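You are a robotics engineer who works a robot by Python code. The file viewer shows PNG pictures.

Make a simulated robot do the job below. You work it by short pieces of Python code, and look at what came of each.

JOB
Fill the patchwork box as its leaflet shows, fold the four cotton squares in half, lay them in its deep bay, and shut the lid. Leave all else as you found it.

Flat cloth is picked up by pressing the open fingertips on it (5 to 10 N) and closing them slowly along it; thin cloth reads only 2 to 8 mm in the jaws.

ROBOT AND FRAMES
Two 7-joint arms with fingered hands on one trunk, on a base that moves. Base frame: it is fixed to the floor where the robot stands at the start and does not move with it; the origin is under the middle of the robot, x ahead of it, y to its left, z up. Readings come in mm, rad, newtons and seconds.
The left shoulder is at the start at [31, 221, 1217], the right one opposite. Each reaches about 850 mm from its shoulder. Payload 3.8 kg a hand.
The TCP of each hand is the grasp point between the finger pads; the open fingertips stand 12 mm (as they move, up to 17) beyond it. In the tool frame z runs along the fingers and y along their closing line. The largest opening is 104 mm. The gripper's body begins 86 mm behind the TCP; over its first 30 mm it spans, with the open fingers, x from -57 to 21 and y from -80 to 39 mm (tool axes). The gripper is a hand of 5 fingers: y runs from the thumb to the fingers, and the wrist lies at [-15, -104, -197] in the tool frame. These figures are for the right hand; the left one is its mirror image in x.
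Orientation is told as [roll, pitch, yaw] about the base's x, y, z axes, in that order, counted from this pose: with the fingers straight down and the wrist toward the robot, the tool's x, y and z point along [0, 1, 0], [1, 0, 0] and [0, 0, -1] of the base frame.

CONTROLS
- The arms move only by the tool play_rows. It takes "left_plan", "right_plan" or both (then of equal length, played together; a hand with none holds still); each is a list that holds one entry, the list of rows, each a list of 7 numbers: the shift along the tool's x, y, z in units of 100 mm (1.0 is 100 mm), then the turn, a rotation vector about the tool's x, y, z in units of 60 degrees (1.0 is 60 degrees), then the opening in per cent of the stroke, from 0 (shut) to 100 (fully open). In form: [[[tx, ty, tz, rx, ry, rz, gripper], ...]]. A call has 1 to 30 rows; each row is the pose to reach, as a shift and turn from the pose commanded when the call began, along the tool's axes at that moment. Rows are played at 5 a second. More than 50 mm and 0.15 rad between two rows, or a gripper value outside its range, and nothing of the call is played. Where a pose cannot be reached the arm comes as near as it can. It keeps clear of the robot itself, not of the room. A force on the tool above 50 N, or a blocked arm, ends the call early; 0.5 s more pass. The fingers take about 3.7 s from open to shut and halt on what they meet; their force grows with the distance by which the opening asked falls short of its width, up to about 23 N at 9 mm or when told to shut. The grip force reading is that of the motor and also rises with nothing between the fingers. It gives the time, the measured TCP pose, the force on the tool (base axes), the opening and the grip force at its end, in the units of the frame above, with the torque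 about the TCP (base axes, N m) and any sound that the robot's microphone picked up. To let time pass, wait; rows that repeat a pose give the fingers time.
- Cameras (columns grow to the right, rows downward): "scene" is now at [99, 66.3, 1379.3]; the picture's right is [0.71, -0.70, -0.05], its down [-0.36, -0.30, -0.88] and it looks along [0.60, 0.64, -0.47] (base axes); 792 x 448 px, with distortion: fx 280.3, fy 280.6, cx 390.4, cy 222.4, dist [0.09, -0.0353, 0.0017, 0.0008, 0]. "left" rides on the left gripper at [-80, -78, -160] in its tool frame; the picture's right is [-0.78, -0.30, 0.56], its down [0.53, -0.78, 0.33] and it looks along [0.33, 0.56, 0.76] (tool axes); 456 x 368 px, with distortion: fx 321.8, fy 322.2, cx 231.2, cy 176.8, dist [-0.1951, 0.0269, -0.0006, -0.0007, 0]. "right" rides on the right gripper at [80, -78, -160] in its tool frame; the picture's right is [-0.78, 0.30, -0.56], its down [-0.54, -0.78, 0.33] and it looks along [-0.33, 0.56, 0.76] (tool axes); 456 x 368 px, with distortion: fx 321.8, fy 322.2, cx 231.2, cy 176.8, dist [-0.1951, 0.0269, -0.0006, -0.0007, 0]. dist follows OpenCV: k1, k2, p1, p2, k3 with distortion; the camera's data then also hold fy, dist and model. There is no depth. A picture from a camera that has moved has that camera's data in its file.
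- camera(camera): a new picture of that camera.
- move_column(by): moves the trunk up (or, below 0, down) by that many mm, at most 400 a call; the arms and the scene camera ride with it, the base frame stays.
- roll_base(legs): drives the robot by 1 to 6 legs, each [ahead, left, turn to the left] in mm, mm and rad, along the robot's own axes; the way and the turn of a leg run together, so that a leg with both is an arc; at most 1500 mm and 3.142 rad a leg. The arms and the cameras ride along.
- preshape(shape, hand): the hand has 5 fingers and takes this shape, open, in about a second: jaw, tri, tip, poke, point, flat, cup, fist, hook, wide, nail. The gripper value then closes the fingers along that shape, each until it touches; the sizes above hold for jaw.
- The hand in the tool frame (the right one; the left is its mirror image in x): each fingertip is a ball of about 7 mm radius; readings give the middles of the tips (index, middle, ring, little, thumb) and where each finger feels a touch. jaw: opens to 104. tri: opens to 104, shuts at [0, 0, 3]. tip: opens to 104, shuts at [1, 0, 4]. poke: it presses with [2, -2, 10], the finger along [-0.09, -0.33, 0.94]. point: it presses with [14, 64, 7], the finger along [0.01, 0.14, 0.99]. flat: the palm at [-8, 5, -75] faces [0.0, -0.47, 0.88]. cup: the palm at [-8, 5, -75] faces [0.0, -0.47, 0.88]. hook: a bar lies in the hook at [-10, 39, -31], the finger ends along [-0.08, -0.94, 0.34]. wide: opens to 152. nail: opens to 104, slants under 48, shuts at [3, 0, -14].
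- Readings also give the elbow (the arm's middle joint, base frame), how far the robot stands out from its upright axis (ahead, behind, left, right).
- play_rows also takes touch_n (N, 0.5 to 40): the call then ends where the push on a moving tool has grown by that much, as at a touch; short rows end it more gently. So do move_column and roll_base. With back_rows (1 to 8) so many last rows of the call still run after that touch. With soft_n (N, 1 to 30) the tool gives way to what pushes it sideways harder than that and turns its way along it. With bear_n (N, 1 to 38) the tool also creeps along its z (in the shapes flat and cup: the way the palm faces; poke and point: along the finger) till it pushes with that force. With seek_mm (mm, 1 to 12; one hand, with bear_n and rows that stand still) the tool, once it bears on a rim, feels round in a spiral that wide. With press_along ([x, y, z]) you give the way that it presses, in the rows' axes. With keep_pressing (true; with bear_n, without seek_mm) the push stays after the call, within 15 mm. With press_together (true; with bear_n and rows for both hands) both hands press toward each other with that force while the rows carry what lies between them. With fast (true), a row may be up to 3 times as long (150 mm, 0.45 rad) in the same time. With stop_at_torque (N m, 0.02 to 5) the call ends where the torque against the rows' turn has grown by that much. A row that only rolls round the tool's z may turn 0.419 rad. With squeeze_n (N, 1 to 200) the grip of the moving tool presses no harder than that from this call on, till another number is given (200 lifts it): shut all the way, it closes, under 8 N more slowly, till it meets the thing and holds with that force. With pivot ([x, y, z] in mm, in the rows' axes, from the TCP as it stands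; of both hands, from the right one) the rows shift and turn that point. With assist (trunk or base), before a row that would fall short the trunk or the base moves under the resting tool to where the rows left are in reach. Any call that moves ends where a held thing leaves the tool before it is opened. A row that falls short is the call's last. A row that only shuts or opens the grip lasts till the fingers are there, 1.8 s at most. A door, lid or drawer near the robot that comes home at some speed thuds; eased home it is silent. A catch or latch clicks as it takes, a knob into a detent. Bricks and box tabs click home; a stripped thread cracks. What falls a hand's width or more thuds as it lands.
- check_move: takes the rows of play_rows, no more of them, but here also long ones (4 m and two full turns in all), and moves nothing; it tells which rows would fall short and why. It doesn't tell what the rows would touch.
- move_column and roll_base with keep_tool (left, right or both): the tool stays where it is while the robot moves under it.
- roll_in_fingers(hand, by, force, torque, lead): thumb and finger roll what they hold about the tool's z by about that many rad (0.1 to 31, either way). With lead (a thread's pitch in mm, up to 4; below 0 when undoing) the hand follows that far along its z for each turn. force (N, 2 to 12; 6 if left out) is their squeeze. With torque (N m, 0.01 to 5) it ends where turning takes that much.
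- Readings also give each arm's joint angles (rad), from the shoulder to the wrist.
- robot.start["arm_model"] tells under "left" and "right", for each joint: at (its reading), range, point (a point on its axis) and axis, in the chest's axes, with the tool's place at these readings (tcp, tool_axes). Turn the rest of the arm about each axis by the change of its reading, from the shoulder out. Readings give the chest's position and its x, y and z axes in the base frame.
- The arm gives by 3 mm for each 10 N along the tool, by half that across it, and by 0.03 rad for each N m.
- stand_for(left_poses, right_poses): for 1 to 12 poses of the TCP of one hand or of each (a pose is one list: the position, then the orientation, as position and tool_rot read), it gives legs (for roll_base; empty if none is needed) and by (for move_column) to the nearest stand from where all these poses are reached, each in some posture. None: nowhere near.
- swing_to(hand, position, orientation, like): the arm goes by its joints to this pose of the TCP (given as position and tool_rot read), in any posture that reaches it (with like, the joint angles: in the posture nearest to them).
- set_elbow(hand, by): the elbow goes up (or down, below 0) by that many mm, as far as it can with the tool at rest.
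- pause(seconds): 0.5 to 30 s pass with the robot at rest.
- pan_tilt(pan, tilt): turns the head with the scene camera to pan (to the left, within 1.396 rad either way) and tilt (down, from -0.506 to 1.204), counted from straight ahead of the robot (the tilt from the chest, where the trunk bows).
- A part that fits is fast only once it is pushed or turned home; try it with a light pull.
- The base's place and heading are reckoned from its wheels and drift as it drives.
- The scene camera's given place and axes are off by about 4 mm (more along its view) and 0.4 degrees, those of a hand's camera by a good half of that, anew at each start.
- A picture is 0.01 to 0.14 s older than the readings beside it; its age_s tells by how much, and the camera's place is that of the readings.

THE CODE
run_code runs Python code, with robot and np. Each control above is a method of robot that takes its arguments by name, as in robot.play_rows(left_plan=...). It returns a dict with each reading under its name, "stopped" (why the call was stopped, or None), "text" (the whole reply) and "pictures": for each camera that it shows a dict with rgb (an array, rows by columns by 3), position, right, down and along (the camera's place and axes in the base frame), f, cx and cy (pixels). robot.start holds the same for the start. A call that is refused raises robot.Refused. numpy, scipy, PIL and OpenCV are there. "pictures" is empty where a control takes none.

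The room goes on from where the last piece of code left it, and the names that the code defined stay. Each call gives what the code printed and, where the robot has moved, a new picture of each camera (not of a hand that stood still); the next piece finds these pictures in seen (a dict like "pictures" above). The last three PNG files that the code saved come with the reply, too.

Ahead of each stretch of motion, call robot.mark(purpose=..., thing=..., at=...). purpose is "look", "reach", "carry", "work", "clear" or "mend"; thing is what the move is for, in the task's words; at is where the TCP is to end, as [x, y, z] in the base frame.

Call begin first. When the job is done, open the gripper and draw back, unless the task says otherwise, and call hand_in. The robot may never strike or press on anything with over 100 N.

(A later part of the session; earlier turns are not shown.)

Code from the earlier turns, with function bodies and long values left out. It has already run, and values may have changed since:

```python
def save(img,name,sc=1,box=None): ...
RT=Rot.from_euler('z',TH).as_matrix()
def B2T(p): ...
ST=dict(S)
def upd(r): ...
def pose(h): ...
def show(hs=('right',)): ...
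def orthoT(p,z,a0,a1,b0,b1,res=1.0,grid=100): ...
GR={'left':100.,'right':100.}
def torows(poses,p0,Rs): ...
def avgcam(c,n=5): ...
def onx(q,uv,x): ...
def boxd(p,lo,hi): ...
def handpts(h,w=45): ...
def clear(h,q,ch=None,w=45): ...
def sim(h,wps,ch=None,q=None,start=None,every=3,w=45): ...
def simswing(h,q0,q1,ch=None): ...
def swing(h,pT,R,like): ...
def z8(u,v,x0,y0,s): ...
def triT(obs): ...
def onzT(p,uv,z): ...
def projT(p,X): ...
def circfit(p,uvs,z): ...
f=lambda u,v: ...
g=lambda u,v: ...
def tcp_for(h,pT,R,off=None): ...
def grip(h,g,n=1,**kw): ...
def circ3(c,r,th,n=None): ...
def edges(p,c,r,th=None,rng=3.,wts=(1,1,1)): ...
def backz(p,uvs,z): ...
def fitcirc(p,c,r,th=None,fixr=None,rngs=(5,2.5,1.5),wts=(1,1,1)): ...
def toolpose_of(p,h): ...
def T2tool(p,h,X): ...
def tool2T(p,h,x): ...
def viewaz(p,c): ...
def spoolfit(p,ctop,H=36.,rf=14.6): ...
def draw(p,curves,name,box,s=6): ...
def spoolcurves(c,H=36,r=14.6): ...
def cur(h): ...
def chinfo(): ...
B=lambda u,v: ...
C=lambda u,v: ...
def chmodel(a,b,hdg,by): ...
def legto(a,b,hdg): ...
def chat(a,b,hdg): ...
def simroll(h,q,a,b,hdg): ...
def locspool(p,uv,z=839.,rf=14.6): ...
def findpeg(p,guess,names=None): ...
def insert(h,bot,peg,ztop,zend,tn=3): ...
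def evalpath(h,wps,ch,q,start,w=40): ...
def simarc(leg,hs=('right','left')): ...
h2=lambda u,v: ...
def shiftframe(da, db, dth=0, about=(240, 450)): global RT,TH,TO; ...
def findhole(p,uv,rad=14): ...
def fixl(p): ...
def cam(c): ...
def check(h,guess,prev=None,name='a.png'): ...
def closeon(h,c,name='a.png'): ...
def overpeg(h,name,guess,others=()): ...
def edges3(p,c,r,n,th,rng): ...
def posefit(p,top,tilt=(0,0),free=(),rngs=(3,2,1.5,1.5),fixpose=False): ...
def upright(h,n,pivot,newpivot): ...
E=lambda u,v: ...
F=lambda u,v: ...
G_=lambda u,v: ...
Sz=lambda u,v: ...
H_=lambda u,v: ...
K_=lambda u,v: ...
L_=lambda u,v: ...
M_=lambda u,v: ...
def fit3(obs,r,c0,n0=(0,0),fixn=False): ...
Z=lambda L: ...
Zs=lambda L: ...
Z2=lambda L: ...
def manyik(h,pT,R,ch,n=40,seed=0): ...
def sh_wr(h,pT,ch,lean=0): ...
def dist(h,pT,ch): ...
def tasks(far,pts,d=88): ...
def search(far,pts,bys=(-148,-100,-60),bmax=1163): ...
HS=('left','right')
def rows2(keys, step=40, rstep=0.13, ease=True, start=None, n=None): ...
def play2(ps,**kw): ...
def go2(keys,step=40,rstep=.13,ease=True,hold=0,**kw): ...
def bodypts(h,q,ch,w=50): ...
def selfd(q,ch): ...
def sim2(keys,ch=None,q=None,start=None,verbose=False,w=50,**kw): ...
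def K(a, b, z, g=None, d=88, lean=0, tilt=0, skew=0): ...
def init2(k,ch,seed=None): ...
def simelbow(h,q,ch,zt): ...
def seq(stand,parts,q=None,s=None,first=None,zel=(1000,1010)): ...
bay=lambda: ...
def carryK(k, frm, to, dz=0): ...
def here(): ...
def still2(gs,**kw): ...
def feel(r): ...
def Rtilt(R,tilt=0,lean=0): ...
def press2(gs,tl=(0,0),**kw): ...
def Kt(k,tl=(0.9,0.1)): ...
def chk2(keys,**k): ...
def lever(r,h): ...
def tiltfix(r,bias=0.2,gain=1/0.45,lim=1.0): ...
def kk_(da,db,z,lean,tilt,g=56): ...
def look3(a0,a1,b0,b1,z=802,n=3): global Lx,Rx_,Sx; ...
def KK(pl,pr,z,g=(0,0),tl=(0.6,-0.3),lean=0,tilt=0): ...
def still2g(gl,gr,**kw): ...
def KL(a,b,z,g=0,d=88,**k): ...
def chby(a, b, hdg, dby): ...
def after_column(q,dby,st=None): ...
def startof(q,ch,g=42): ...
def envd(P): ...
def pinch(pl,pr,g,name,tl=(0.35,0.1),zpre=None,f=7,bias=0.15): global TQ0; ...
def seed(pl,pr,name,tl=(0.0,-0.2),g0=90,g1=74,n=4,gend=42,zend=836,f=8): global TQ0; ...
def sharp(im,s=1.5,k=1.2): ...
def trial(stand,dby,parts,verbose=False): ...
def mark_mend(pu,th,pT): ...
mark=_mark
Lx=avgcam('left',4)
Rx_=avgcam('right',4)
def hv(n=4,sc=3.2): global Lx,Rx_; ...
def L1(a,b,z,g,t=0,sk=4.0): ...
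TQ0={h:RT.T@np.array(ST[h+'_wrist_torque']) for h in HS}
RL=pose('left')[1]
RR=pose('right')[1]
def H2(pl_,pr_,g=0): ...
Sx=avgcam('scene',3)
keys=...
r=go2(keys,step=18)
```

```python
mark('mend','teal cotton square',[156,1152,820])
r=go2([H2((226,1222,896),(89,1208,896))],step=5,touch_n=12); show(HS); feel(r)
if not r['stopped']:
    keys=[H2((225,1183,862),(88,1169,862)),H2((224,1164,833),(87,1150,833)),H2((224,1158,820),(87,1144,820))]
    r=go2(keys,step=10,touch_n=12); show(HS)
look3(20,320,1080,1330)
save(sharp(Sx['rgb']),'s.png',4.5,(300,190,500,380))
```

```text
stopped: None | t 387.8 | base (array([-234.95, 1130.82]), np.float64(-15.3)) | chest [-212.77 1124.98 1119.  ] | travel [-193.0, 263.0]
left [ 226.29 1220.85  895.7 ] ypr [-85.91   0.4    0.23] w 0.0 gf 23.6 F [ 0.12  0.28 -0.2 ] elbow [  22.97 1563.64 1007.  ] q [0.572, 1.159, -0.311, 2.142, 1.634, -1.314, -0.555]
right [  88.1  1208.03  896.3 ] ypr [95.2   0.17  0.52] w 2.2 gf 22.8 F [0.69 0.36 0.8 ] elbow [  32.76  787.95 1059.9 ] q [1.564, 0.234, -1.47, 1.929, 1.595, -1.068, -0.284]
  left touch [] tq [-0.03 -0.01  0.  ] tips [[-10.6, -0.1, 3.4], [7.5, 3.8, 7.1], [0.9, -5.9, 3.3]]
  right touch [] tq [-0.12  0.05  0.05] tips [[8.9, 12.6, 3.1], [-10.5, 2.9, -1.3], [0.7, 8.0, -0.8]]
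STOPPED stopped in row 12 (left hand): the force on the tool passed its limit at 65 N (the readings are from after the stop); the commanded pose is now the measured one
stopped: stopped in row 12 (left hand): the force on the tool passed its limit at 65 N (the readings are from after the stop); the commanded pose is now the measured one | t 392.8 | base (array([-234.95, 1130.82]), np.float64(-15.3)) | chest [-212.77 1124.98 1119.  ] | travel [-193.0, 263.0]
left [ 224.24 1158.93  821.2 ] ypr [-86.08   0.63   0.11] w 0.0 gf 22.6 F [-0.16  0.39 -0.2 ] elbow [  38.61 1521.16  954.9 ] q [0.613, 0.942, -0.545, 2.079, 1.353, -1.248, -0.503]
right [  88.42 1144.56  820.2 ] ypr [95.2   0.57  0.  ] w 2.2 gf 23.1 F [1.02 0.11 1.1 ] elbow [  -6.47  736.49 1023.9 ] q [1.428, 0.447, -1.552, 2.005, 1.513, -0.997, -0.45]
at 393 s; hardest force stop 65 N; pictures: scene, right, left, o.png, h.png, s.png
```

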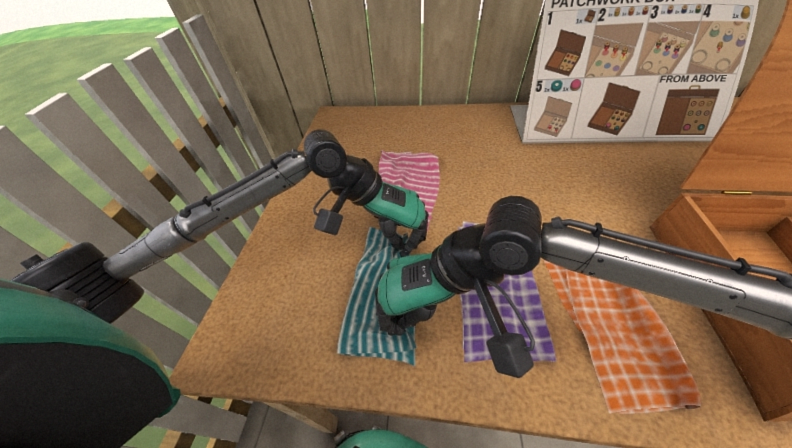

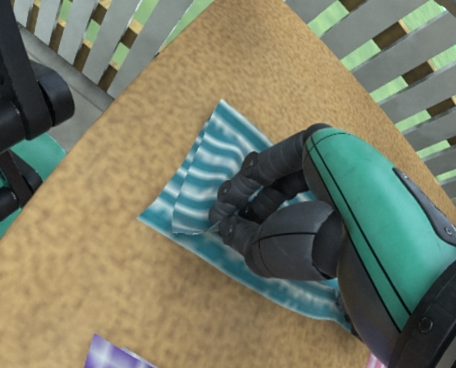

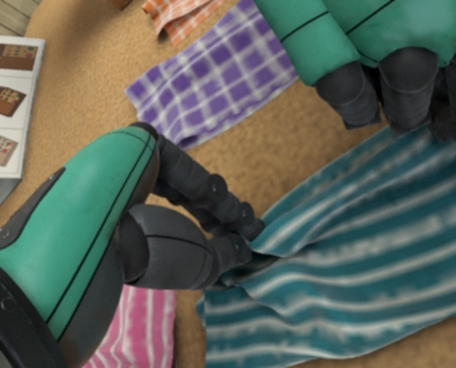

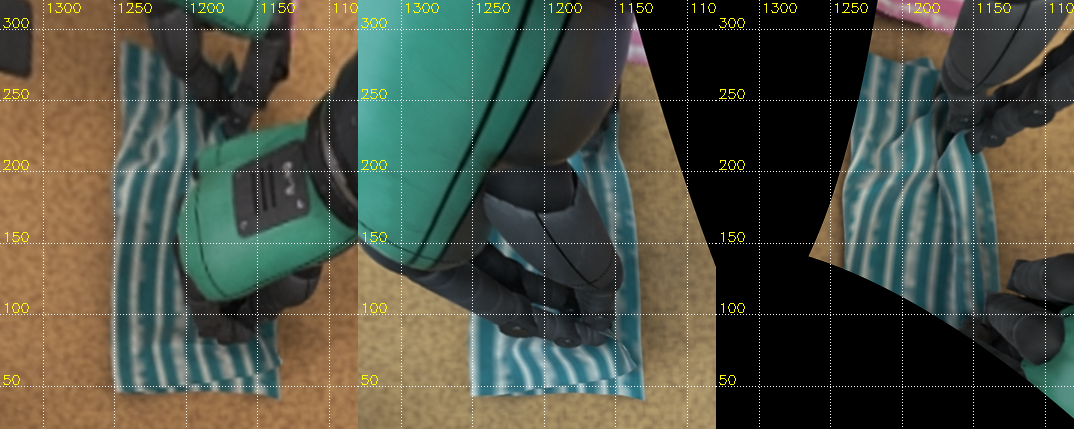

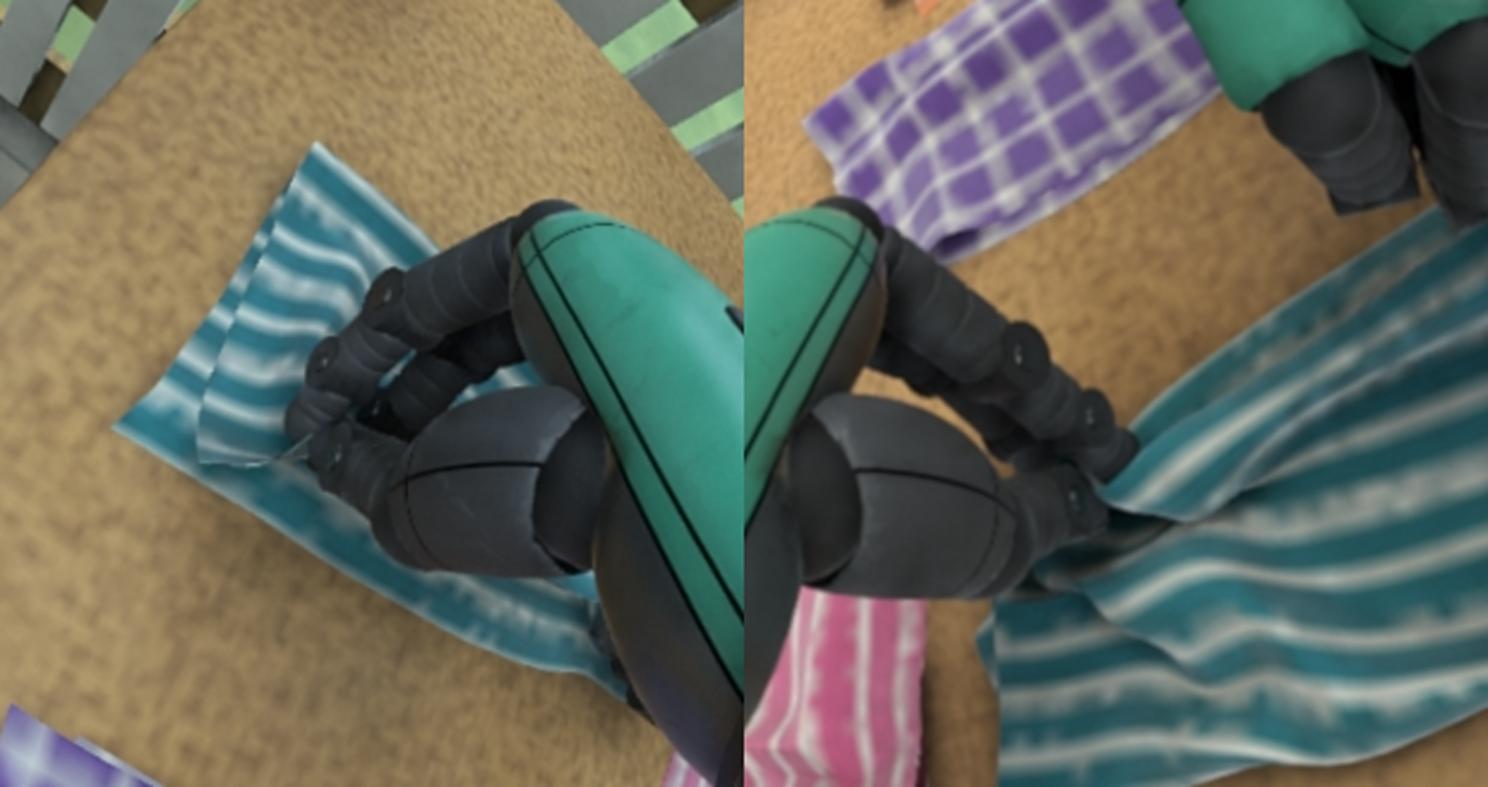

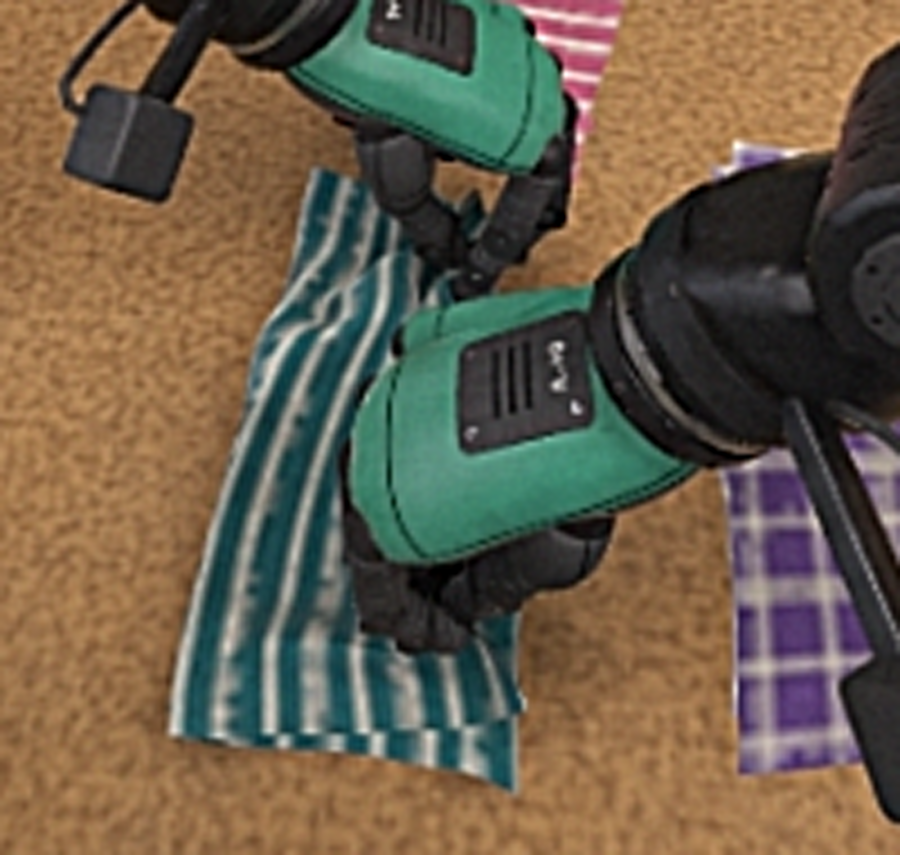

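```python
mark('clear','teal cotton square',[156,1190,880])
r=still2([24],squeeze_n=10); show(HS)
keys=[H2((224,1156,840),(88,1141,840),26),KK((250,1200),(88,1200),880,35,(0.3,0))]
q,s=sim2(keys,step=25)
r=go2(keys,step=25); show(HS)
look3(20,320,1080,1330)
save(sharp(Sx['rgb']),'s.png',4.5,(300,190,500,380))
```

```text
stopped: None | t 394.5 | base (array([-234.95, 1130.82]), np.float64(-15.3)) | chest [-212.81 1124.89 1119.  ] | travel [-193.0, 263.0]
left [ 224.24 1158.93  821.1 ] ypr [-86.03   0.57   0.11] w 26.3 gf 0.1 F [0. 0. 0.] elbow [  38.78 1521.3   956.  ] q [0.613, 0.942, -0.545, 2.079, 1.353, -1.248, -0.503]
right [  88.38 1144.46  820.3 ] ypr [95.2   0.57  0.  ] w 26.7 gf 0.1 F [0.89 0.06 1.1 ] elbow [  -6.47  736.49 1023.9 ] q [1.428, 0.449, -1.552, 2.005, 1.513, -0.997, -0.45]
   left {'e': 0, 'arm': (93, 'table'), 'hand': (999,), 'q4': [2.01, 2.09], 'q6': 1.38, 'dq': 0.07, 'el': [47.0, 1533.0, 981.0]} [0.69, 1.01, -0.43, 2.01, 1.58, -1.38, -0.65]
   right {'e': 0, 'arm': (78, 'box'), 'hand': (999,), 'q4': [1.98, 2.04], 'q6': 1.04, 'dq': 0.09, 'el': [26.0, 777.0, 1051.0]} [1.53, 0.28, -1.49, 1.98, 1.49, -1.03, -0.17]
   self [ 65 126  60] rows 5
stopped: None | t 396.0 | base (array([-234.95, 1130.82]), np.float64(-15.3)) | chest [-212.58 1124.91 1118.6 ] | travel [-193.0, 263.0]
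left [ 249.84 1199.55  880.4 ] ypr [-89.75  -0.34   0.4 ] w 35.8 gf 0.2 F [0.13 0.05 0.  ] elbow [  45.92 1533.26  981.  ] q [0.691, 1.012, -0.421, 2.016, 1.571, -1.377, -0.642]
right [  88.12 1200.41  880.2 ] ypr [90.22 -0.11  0.  ] w 35.8 gf 0.0 F [ 0.96 -0.3   0.7 ] elbow [  25.31  776.02 1050.9 ] q [1.532, 0.281, -1.492, 1.984, 1.491, -1.03, -0.178]
at 396 s; pictures: scene, right, left, o.png, h.png, s.png
```

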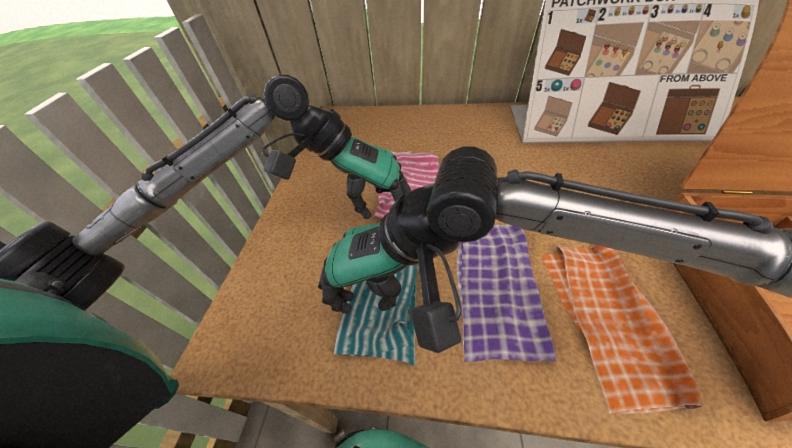

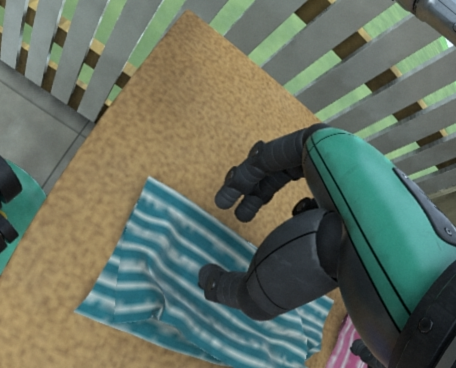

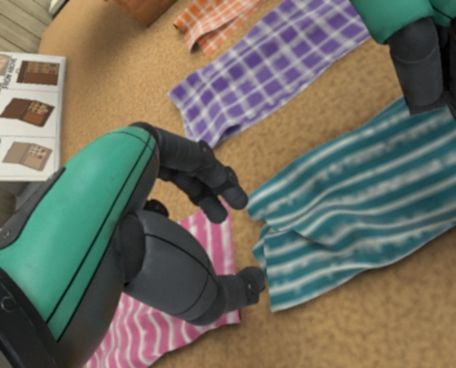

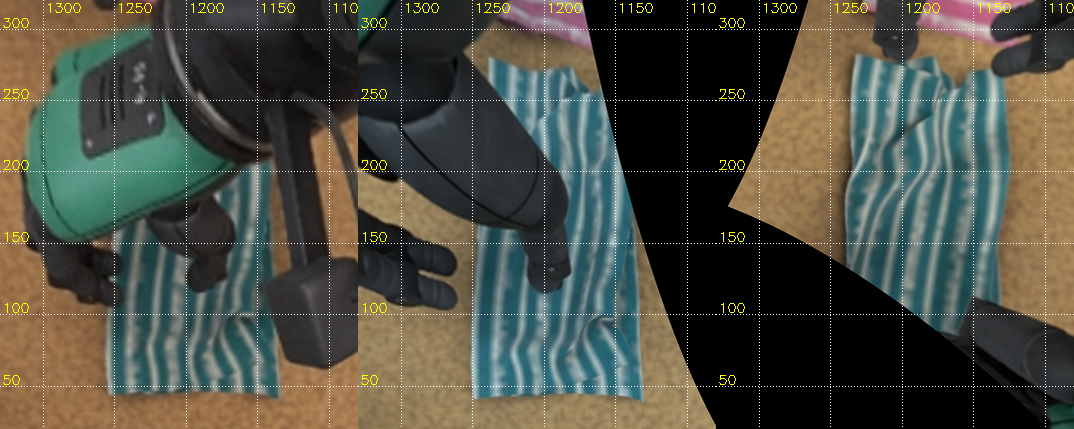

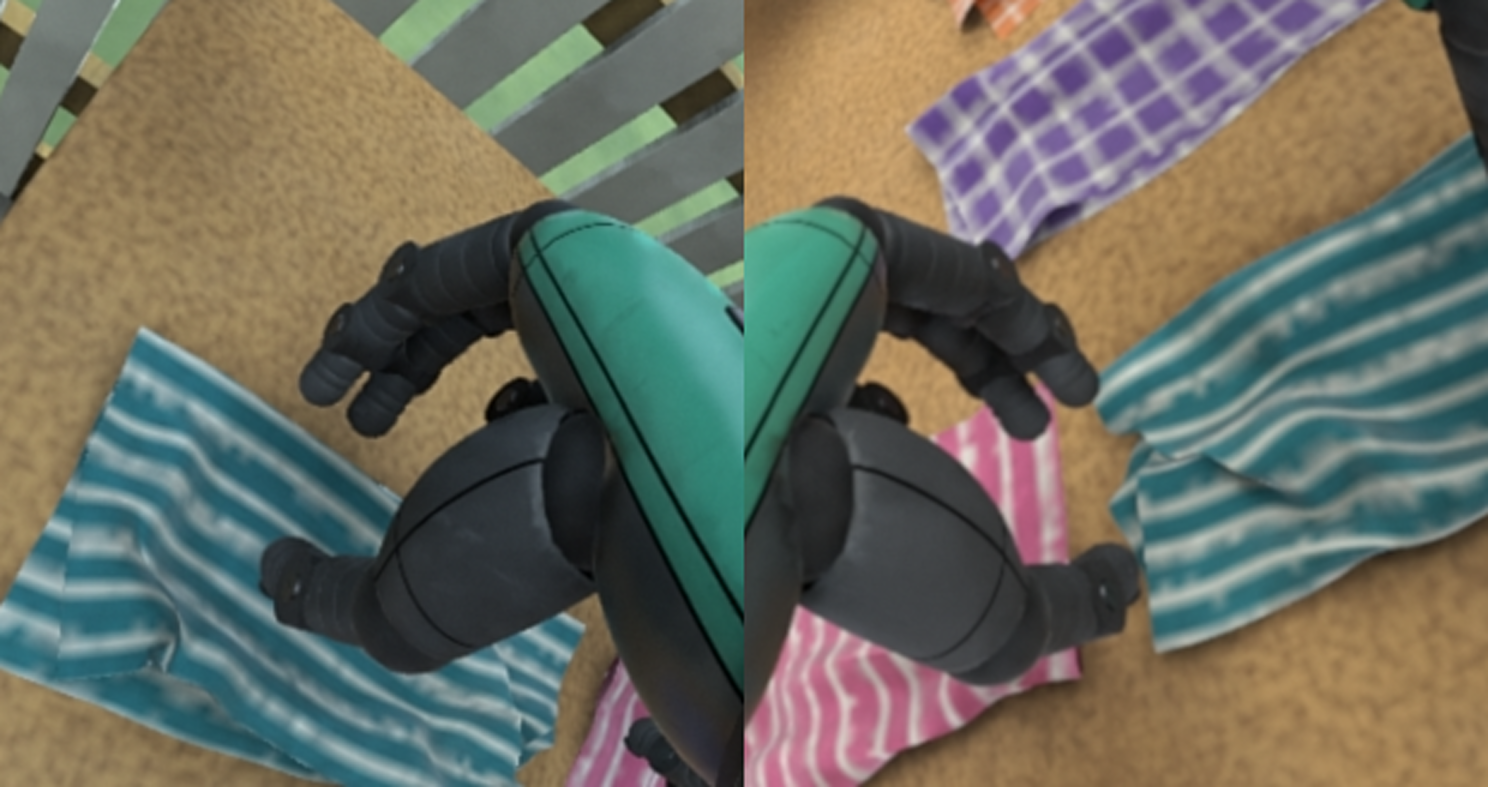

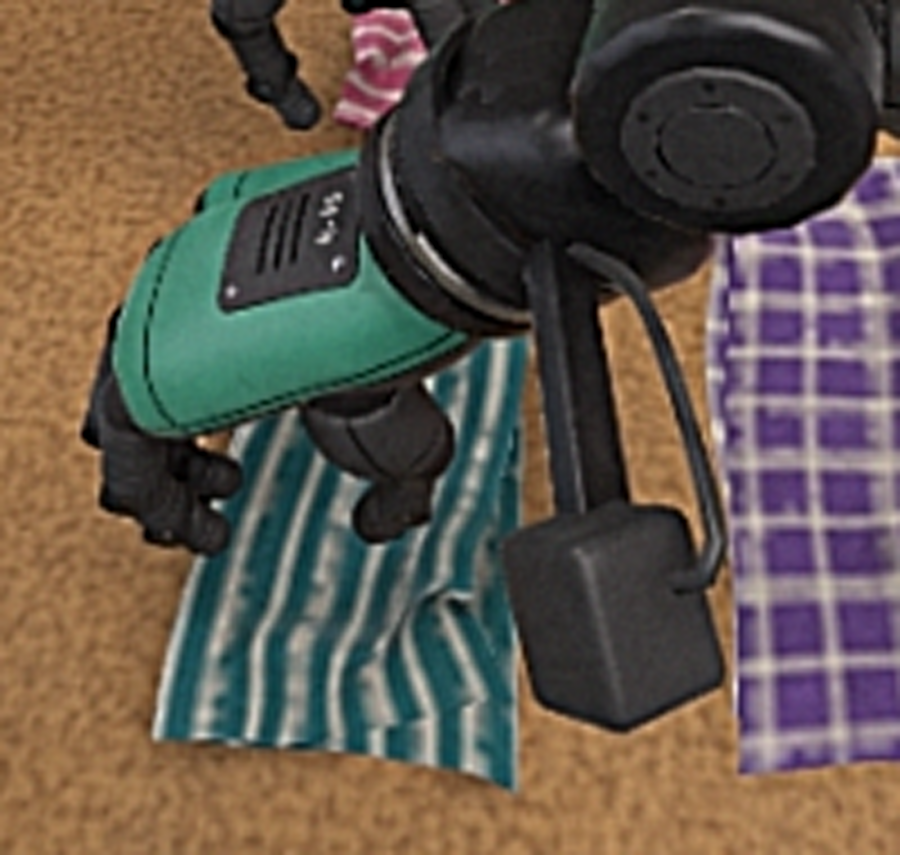

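```python
def land(pl,pr,g,name,tl,f=7,target=(4,4),zpre=814,pu='reach'):
    global TQ0
    c=(np.array(pl)+np.array(pr))/2
    mark(pu,name,[c[0],c[1],811])
    z0=cur('left')[0][2]
    keys=([KK(pl,pr,835,g,tl)] if z0>842 else [])+[KK(pl,pr,zpre+8,g,tl),KK(pl,pr,zpre,g,tl)]
    sim2(keys,step=16)
    r=go2(keys,step=16)
    TQ0={h:RT.T@np.array(ST[h+'_wrist_torque']) for h in HS}; print('F0',[(RT.T@np.array(ST[h+'_wrist_force'])).round(1) for h in HS])
    gl,gr=(g,g) if np.isscalar(g) else g
    r=still2g([gl]*4,[gr]*4,bear_n=f); return r
def levers(r,target=(4,4),gain=9):
    out=[]
    for h,tg in zip(HS,target):
        lv,F,t=lever(r,h); out.append(float(np.clip((tg-lv)*F/1000*gain,-1.5,1.5))); print('  ',h,'lever %.0f F %.1f z %.1f -> tilt %.2f'%(lv,F,cur(h)[0][2],out[-1]),[i for i,t in enumerate(r.get(h+'_touch') or []) if t is not None])
    return out
def retilt(t,f=7):
    pl_={}
    for h,x in zip(HS,t):
        p,R=pose(h); pl_[h+'_plan']=[torows([(p,Rtilt(R,x),GR[h])]*2,p,R)]
    return upd(robot.play_rows(**pl_,bear_n=f))
pl,pr=(243,1224),(85,1242)
r=land(pl,pr,(31,29),'teal cotton square',(0.8,0.8)); t=levers(r); hv()
```

```text
left {'e': 0, 'arm': (111, 'fence'), 'hand': (999,), 'q4': [1.94, 2.02], 'q6': 1.37, 'dq': 0.06, 'el': [24.0, 1545.0, 972.0]} [0.53, 1.04, -0.42, 1.94, 1.61, -1.3, -0.91]
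   right {'e': 0, 'arm': (95, 'box'), 'hand': (999,), 'q4': [1.89, 1.97], 'q6': 1.02, 'dq': 0.05, 'el': [34.0, 815.0, 1025.0]} [1.46, 0.15, -1.64, 1.89, 1.23, -0.93, 0.04]
   self [ 71 133  46] rows 7
F0 [array([0.2, 0.1, 0.2]), array([0.9, 0.1, 0.8])]
   left lever 20 F 8.4 z 810.7 -> tilt -1.23 [4]
   right lever -21 F 8.9 z 809.2 -> tilt 1.50 []
at 399 s; pictures: scene, right, left, h.png
```

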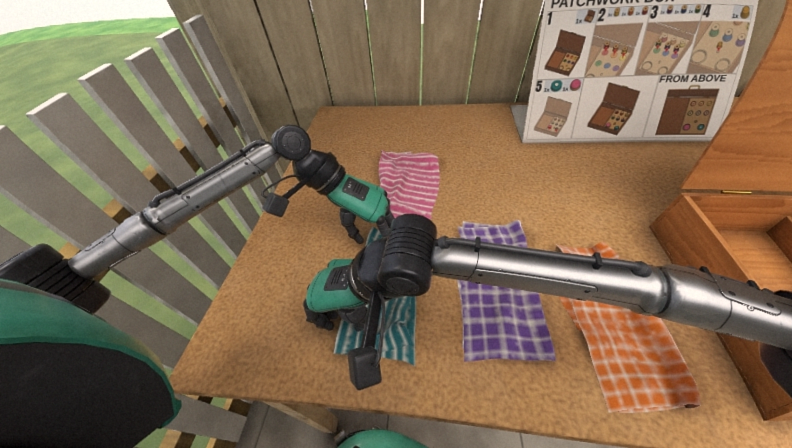

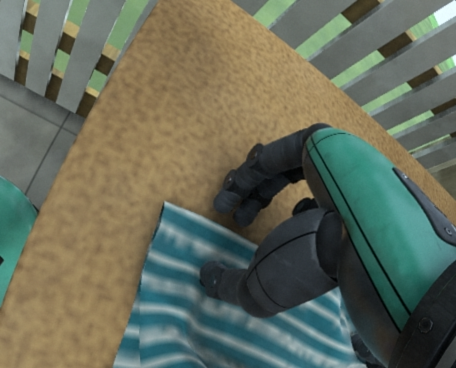

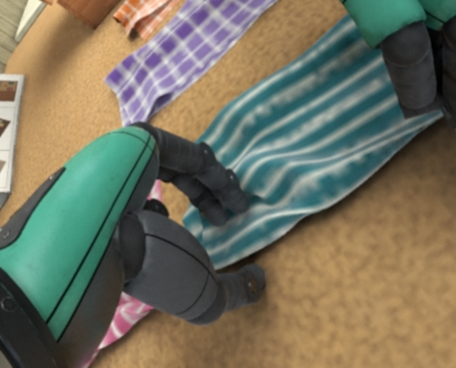

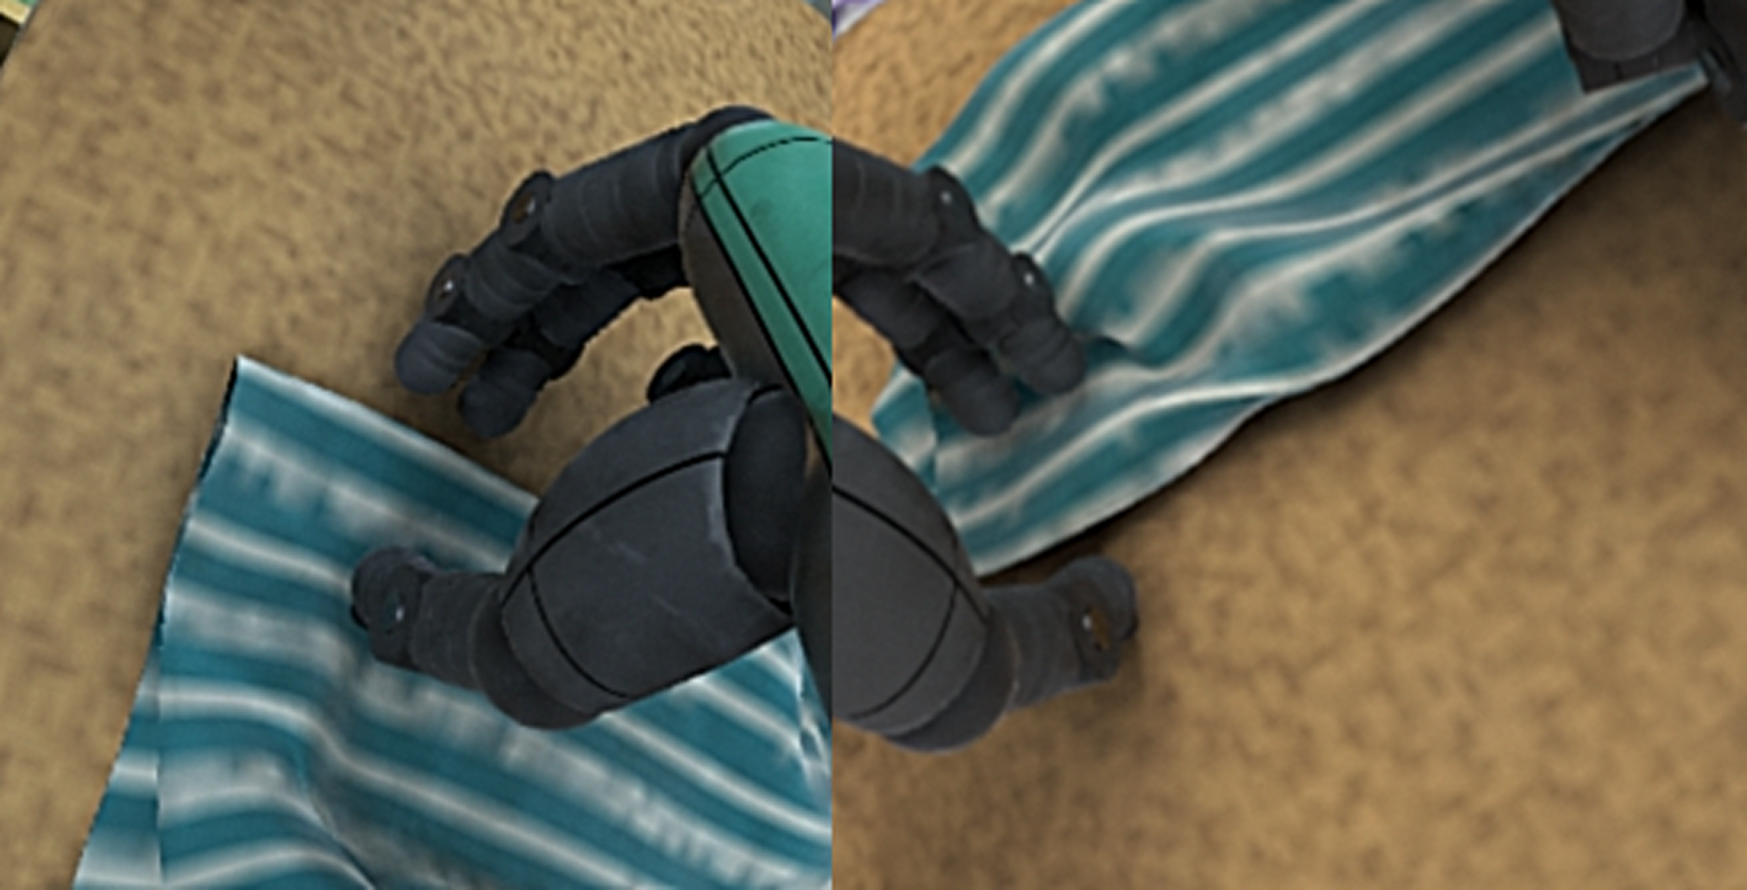

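```python
r=retilt([-0.9,1.5]); t=levers(r,target=(5,5))
if max(map(abs,t))>0.7:
    r=retilt([x if abs(x)>0.5 else 0 for x in t]); t=levers(r,target=(5,5))
def closeshift(db,n=6,f=7,sq=12,name='cotton square',pu='work'):
    pl_={}
    for h,d in zip(HS,db):
        p,R=pose(h); v=RT@np.array([0,d,0.])
        pl_[h+'_plan']=[torows([(p+v*min(1,(i+1)/(n-1)),R,0) for i in range(n+2)],p,R)]
    c=(cur('left')[0]+cur('right')[0])/2; mark(pu,name,c+[0,np.mean(db),0])
    r=upd(robot.play_rows(**pl_,bear_n=f,squeeze_n=sq))
    for h in HS: GR[h]=0
    show(HS); feel(r); return r
r=closeshift((-7,-9),name='teal cotton square'); hv()
```

```text
left lever -1 F 6.4 z 810.7 -> tilt 0.37 [4]
   right lever 24 F 6.5 z 809.1 -> tilt -1.12 [0]
   left lever -25 F 6.2 z 810.7 -> tilt 1.50 []
   right lever -8 F 5.4 z 809.0 -> tilt 0.65 [0]
stopped: None | t 403.1 | base (array([-234.95, 1130.82]), np.float64(-15.3)) | chest [-213.74 1125.51 1118.6 ] | travel [-193.0, 263.0]
left [ 242.56 1217.2   811.8 ] ypr [-96.8    0.23   0.  ] w 0.0 gf 11.9 F [0.17 0.91 5.9 ] elbow [  29.22 1537.42  967.1 ] q [0.559, 1.009, -0.445, 1.937, 1.573, -1.326, -0.89]
right [  84.01 1234.75  810.2 ] ypr [83.51  1.2  -0.29] w 0.0 gf 11.9 F [0.69 1.88 7.9 ] elbow [  29.73  809.23 1019.8 ] q [1.44, 0.171, -1.63, 1.908, 1.222, -0.944, 0.028]
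  left touch [None, None, None, None, [-4.0, -13.0, 13.0]] tq [ 0.01 -0.02 -0.01] tips [[-7.9, 15.4, 4.1], [7.9, 3.0, 4.1], [-1.2, -8.8, 5.2]]
  right touch [] tq [-0.08  0.09  0.03] tips [[9.3, 2.5, 3.7], [-10.8, 0.4, 5.4], [0.1, -8.6, 4.0]]
at 403 s; pictures: scene, right, left, h.png
```

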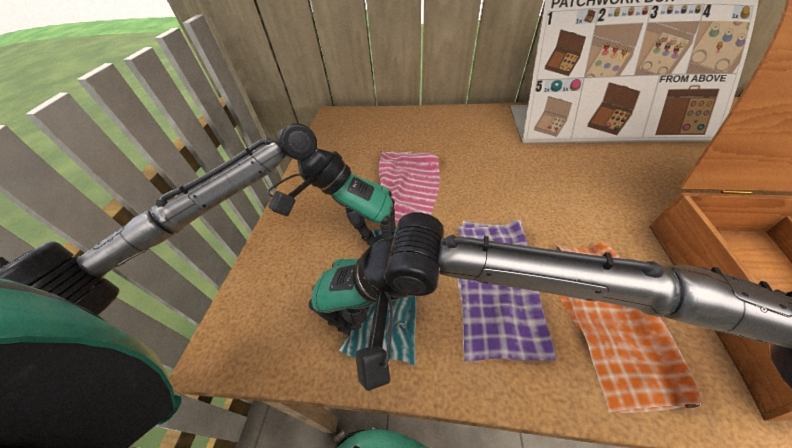

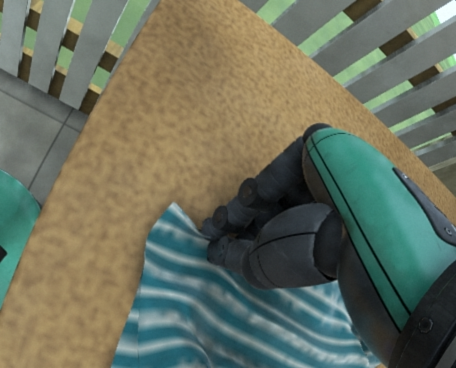

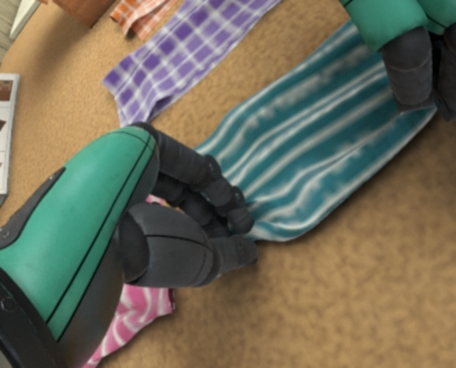

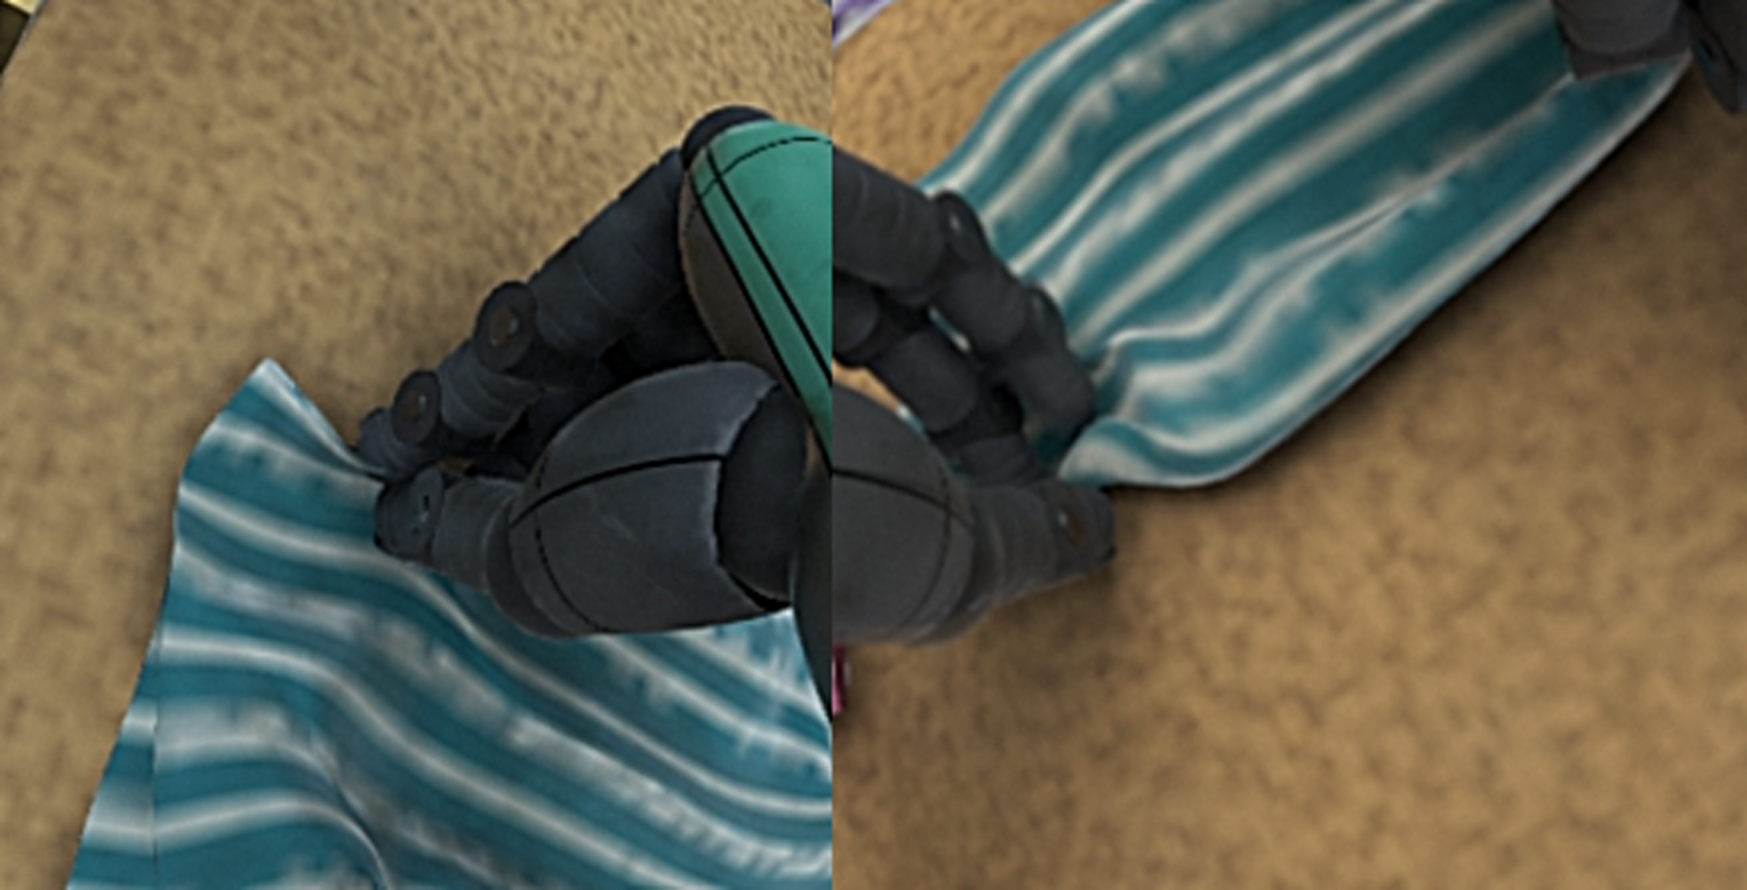

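```python
RL=pose('left')[1]; RR=pose('right')[1]
mark('carry','teal cotton square',[163,1195,870])
keys=[H2((241,1213,828),(86,1229,828)),KK((240,1192),(88,1200),870,0,(0.3,0.5))]
q,s=sim2(keys,step=14)
r=go2(keys,step=14); show(HS); feel(r); hv()
Sx=avgcam('scene',3); save(sharp(Sx['rgb']),'s.png',4.5,(300,190,500,380))
```

```text
left {'e': 0, 'arm': (109, 'table'), 'hand': (999,), 'q4': [1.95, 2.01], 'q6': 1.39, 'dq': 0.04, 'el': [46.0, 1528.0, 973.0]} [0.68, 0.98, -0.44, 2.01, 1.56, -1.39, -0.68]
   right {'e': 0, 'arm': (90, 'box'), 'hand': (999,), 'q4': [1.91, 2.0], 'q6': 1.02, 'dq': 0.04, 'el': [23.0, 776.0, 1047.0]} [1.52, 0.28, -1.51, 2.0, 1.42, -1.02, -0.1]
   self [ 71 130  49] rows 7
stopped: None | t 405.4 | base (array([-234.95, 1130.82]), np.float64(-15.3)) | chest [-212.6  1125.13 1118.7 ] | travel [-193.0, 263.0]
left [ 240.38 1191.84  866.6 ] ypr [-93.19  -0.63  -0.  ] w 0.0 gf 2.8 F [0.08 0.18 0.1 ] elbow [  45.46 1529.11  972.1 ] q [0.668, 0.984, -0.435, 2.014, 1.566, -1.382, -0.691]
right [  89.   1197.87  865.8 ] ypr [86.72  0.69 -0.23] w 0.0 gf 12.0 F [0.97 0.24 0.7 ] elbow [  22.76  775.14 1044.  ] q [1.51, 0.29, -1.515, 2.002, 1.405, -1.023, -0.096]
  left touch [] tq [-0.04  0.02  0.01] tips [[-8.5, 12.8, 3.7], [9.7, -4.9, -0.7], [-2.5, 4.0, 1.7]]
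  right touch [] tq [-0.08  0.12  0.06] tips [[9.3, 0.5, 4.1], [-12.5, -1.3, 3.8], [0.1, -8.6, 4.0]]
at 405 s; pictures: scene, right, left, h.png, s.png
```

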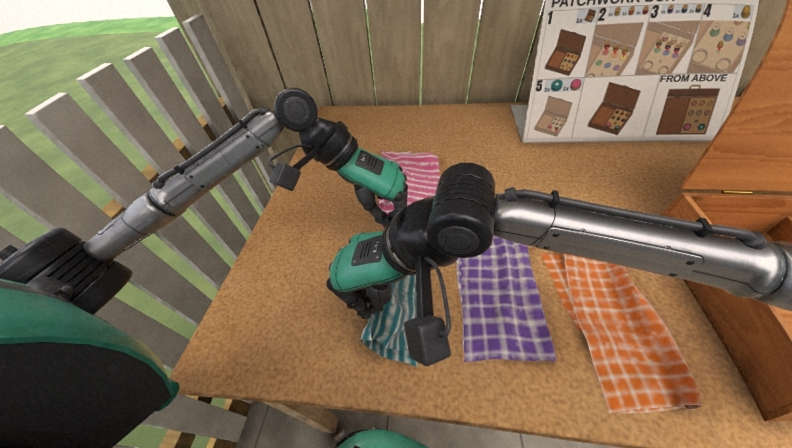

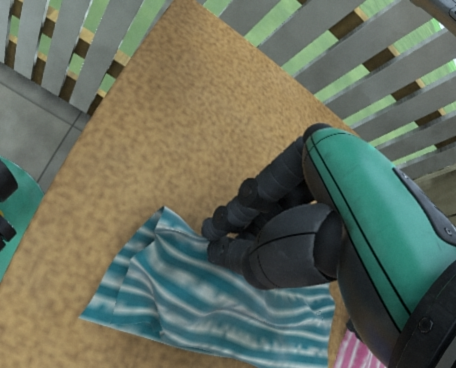

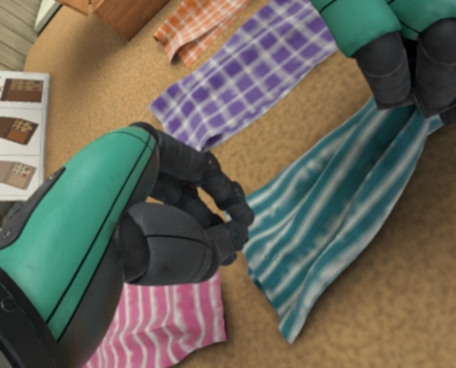

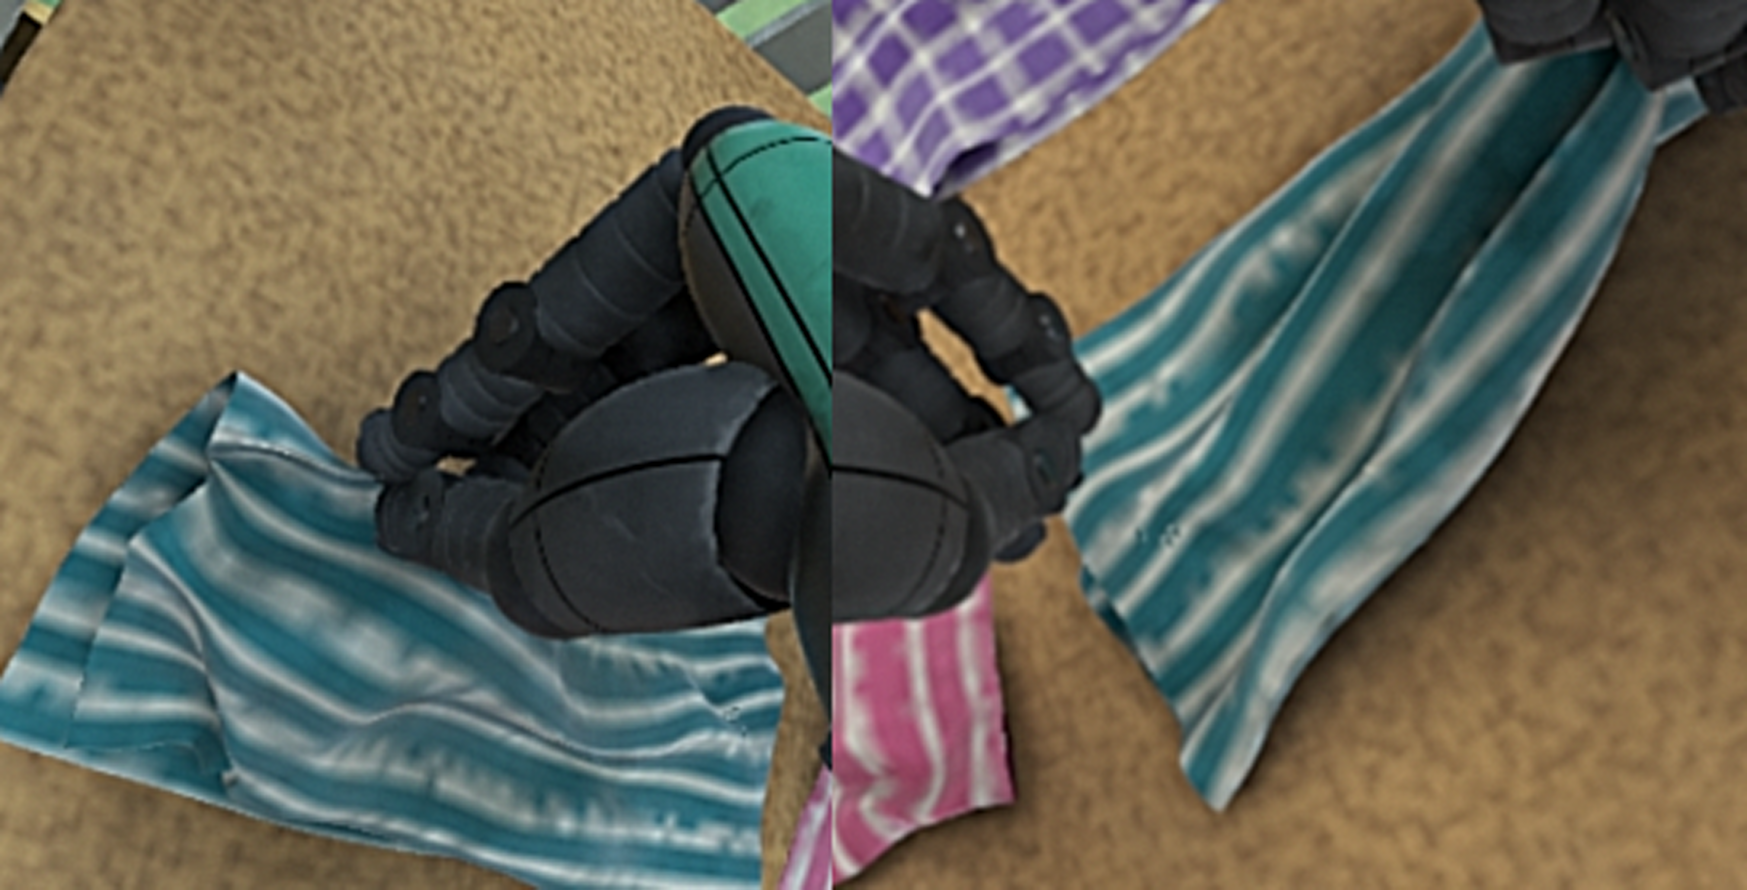

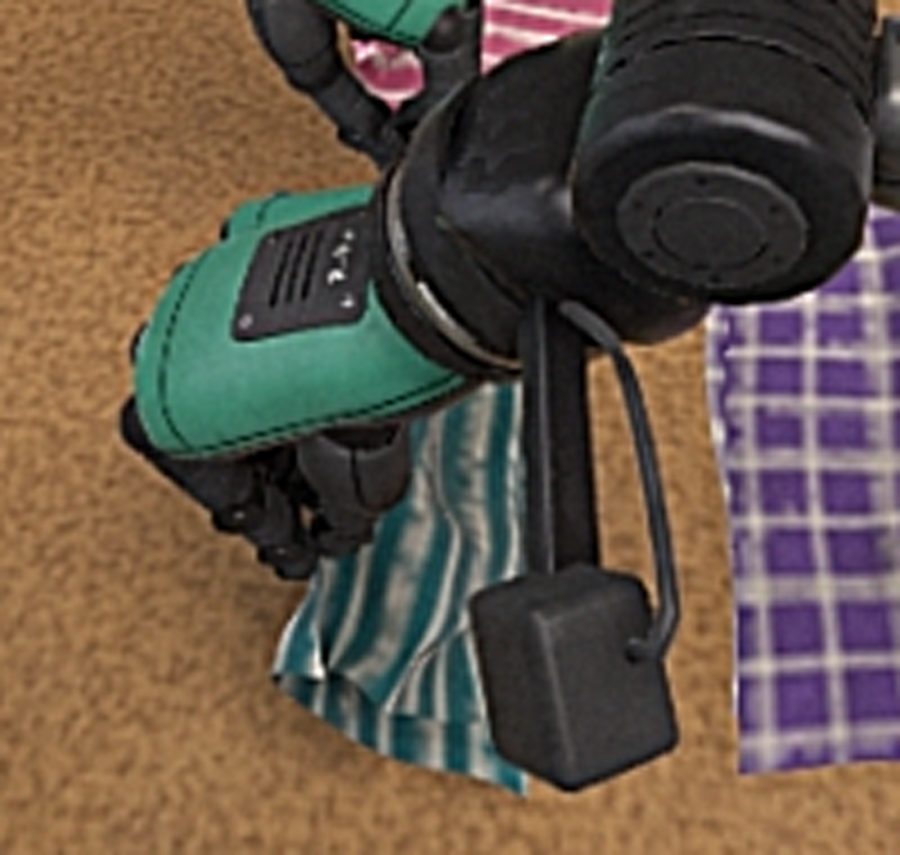

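```python
save(np.hstack([sharp(orthoT(p_,808,30,310,1090,1270,0.33,20),3) for p_ in (Rx_,Lx)]),'o.png')
print(B2T(Lx['position']),B2T(Rx_['position']))
save(sharp(Lx['rgb']),'l.png',4.5,(200,80,456,368))
```

```text
[ 163.88 1275.15 1025.77] [   3.7  1127.18 1027.  ]
at 405 s; pictures: o.png, l.png
```

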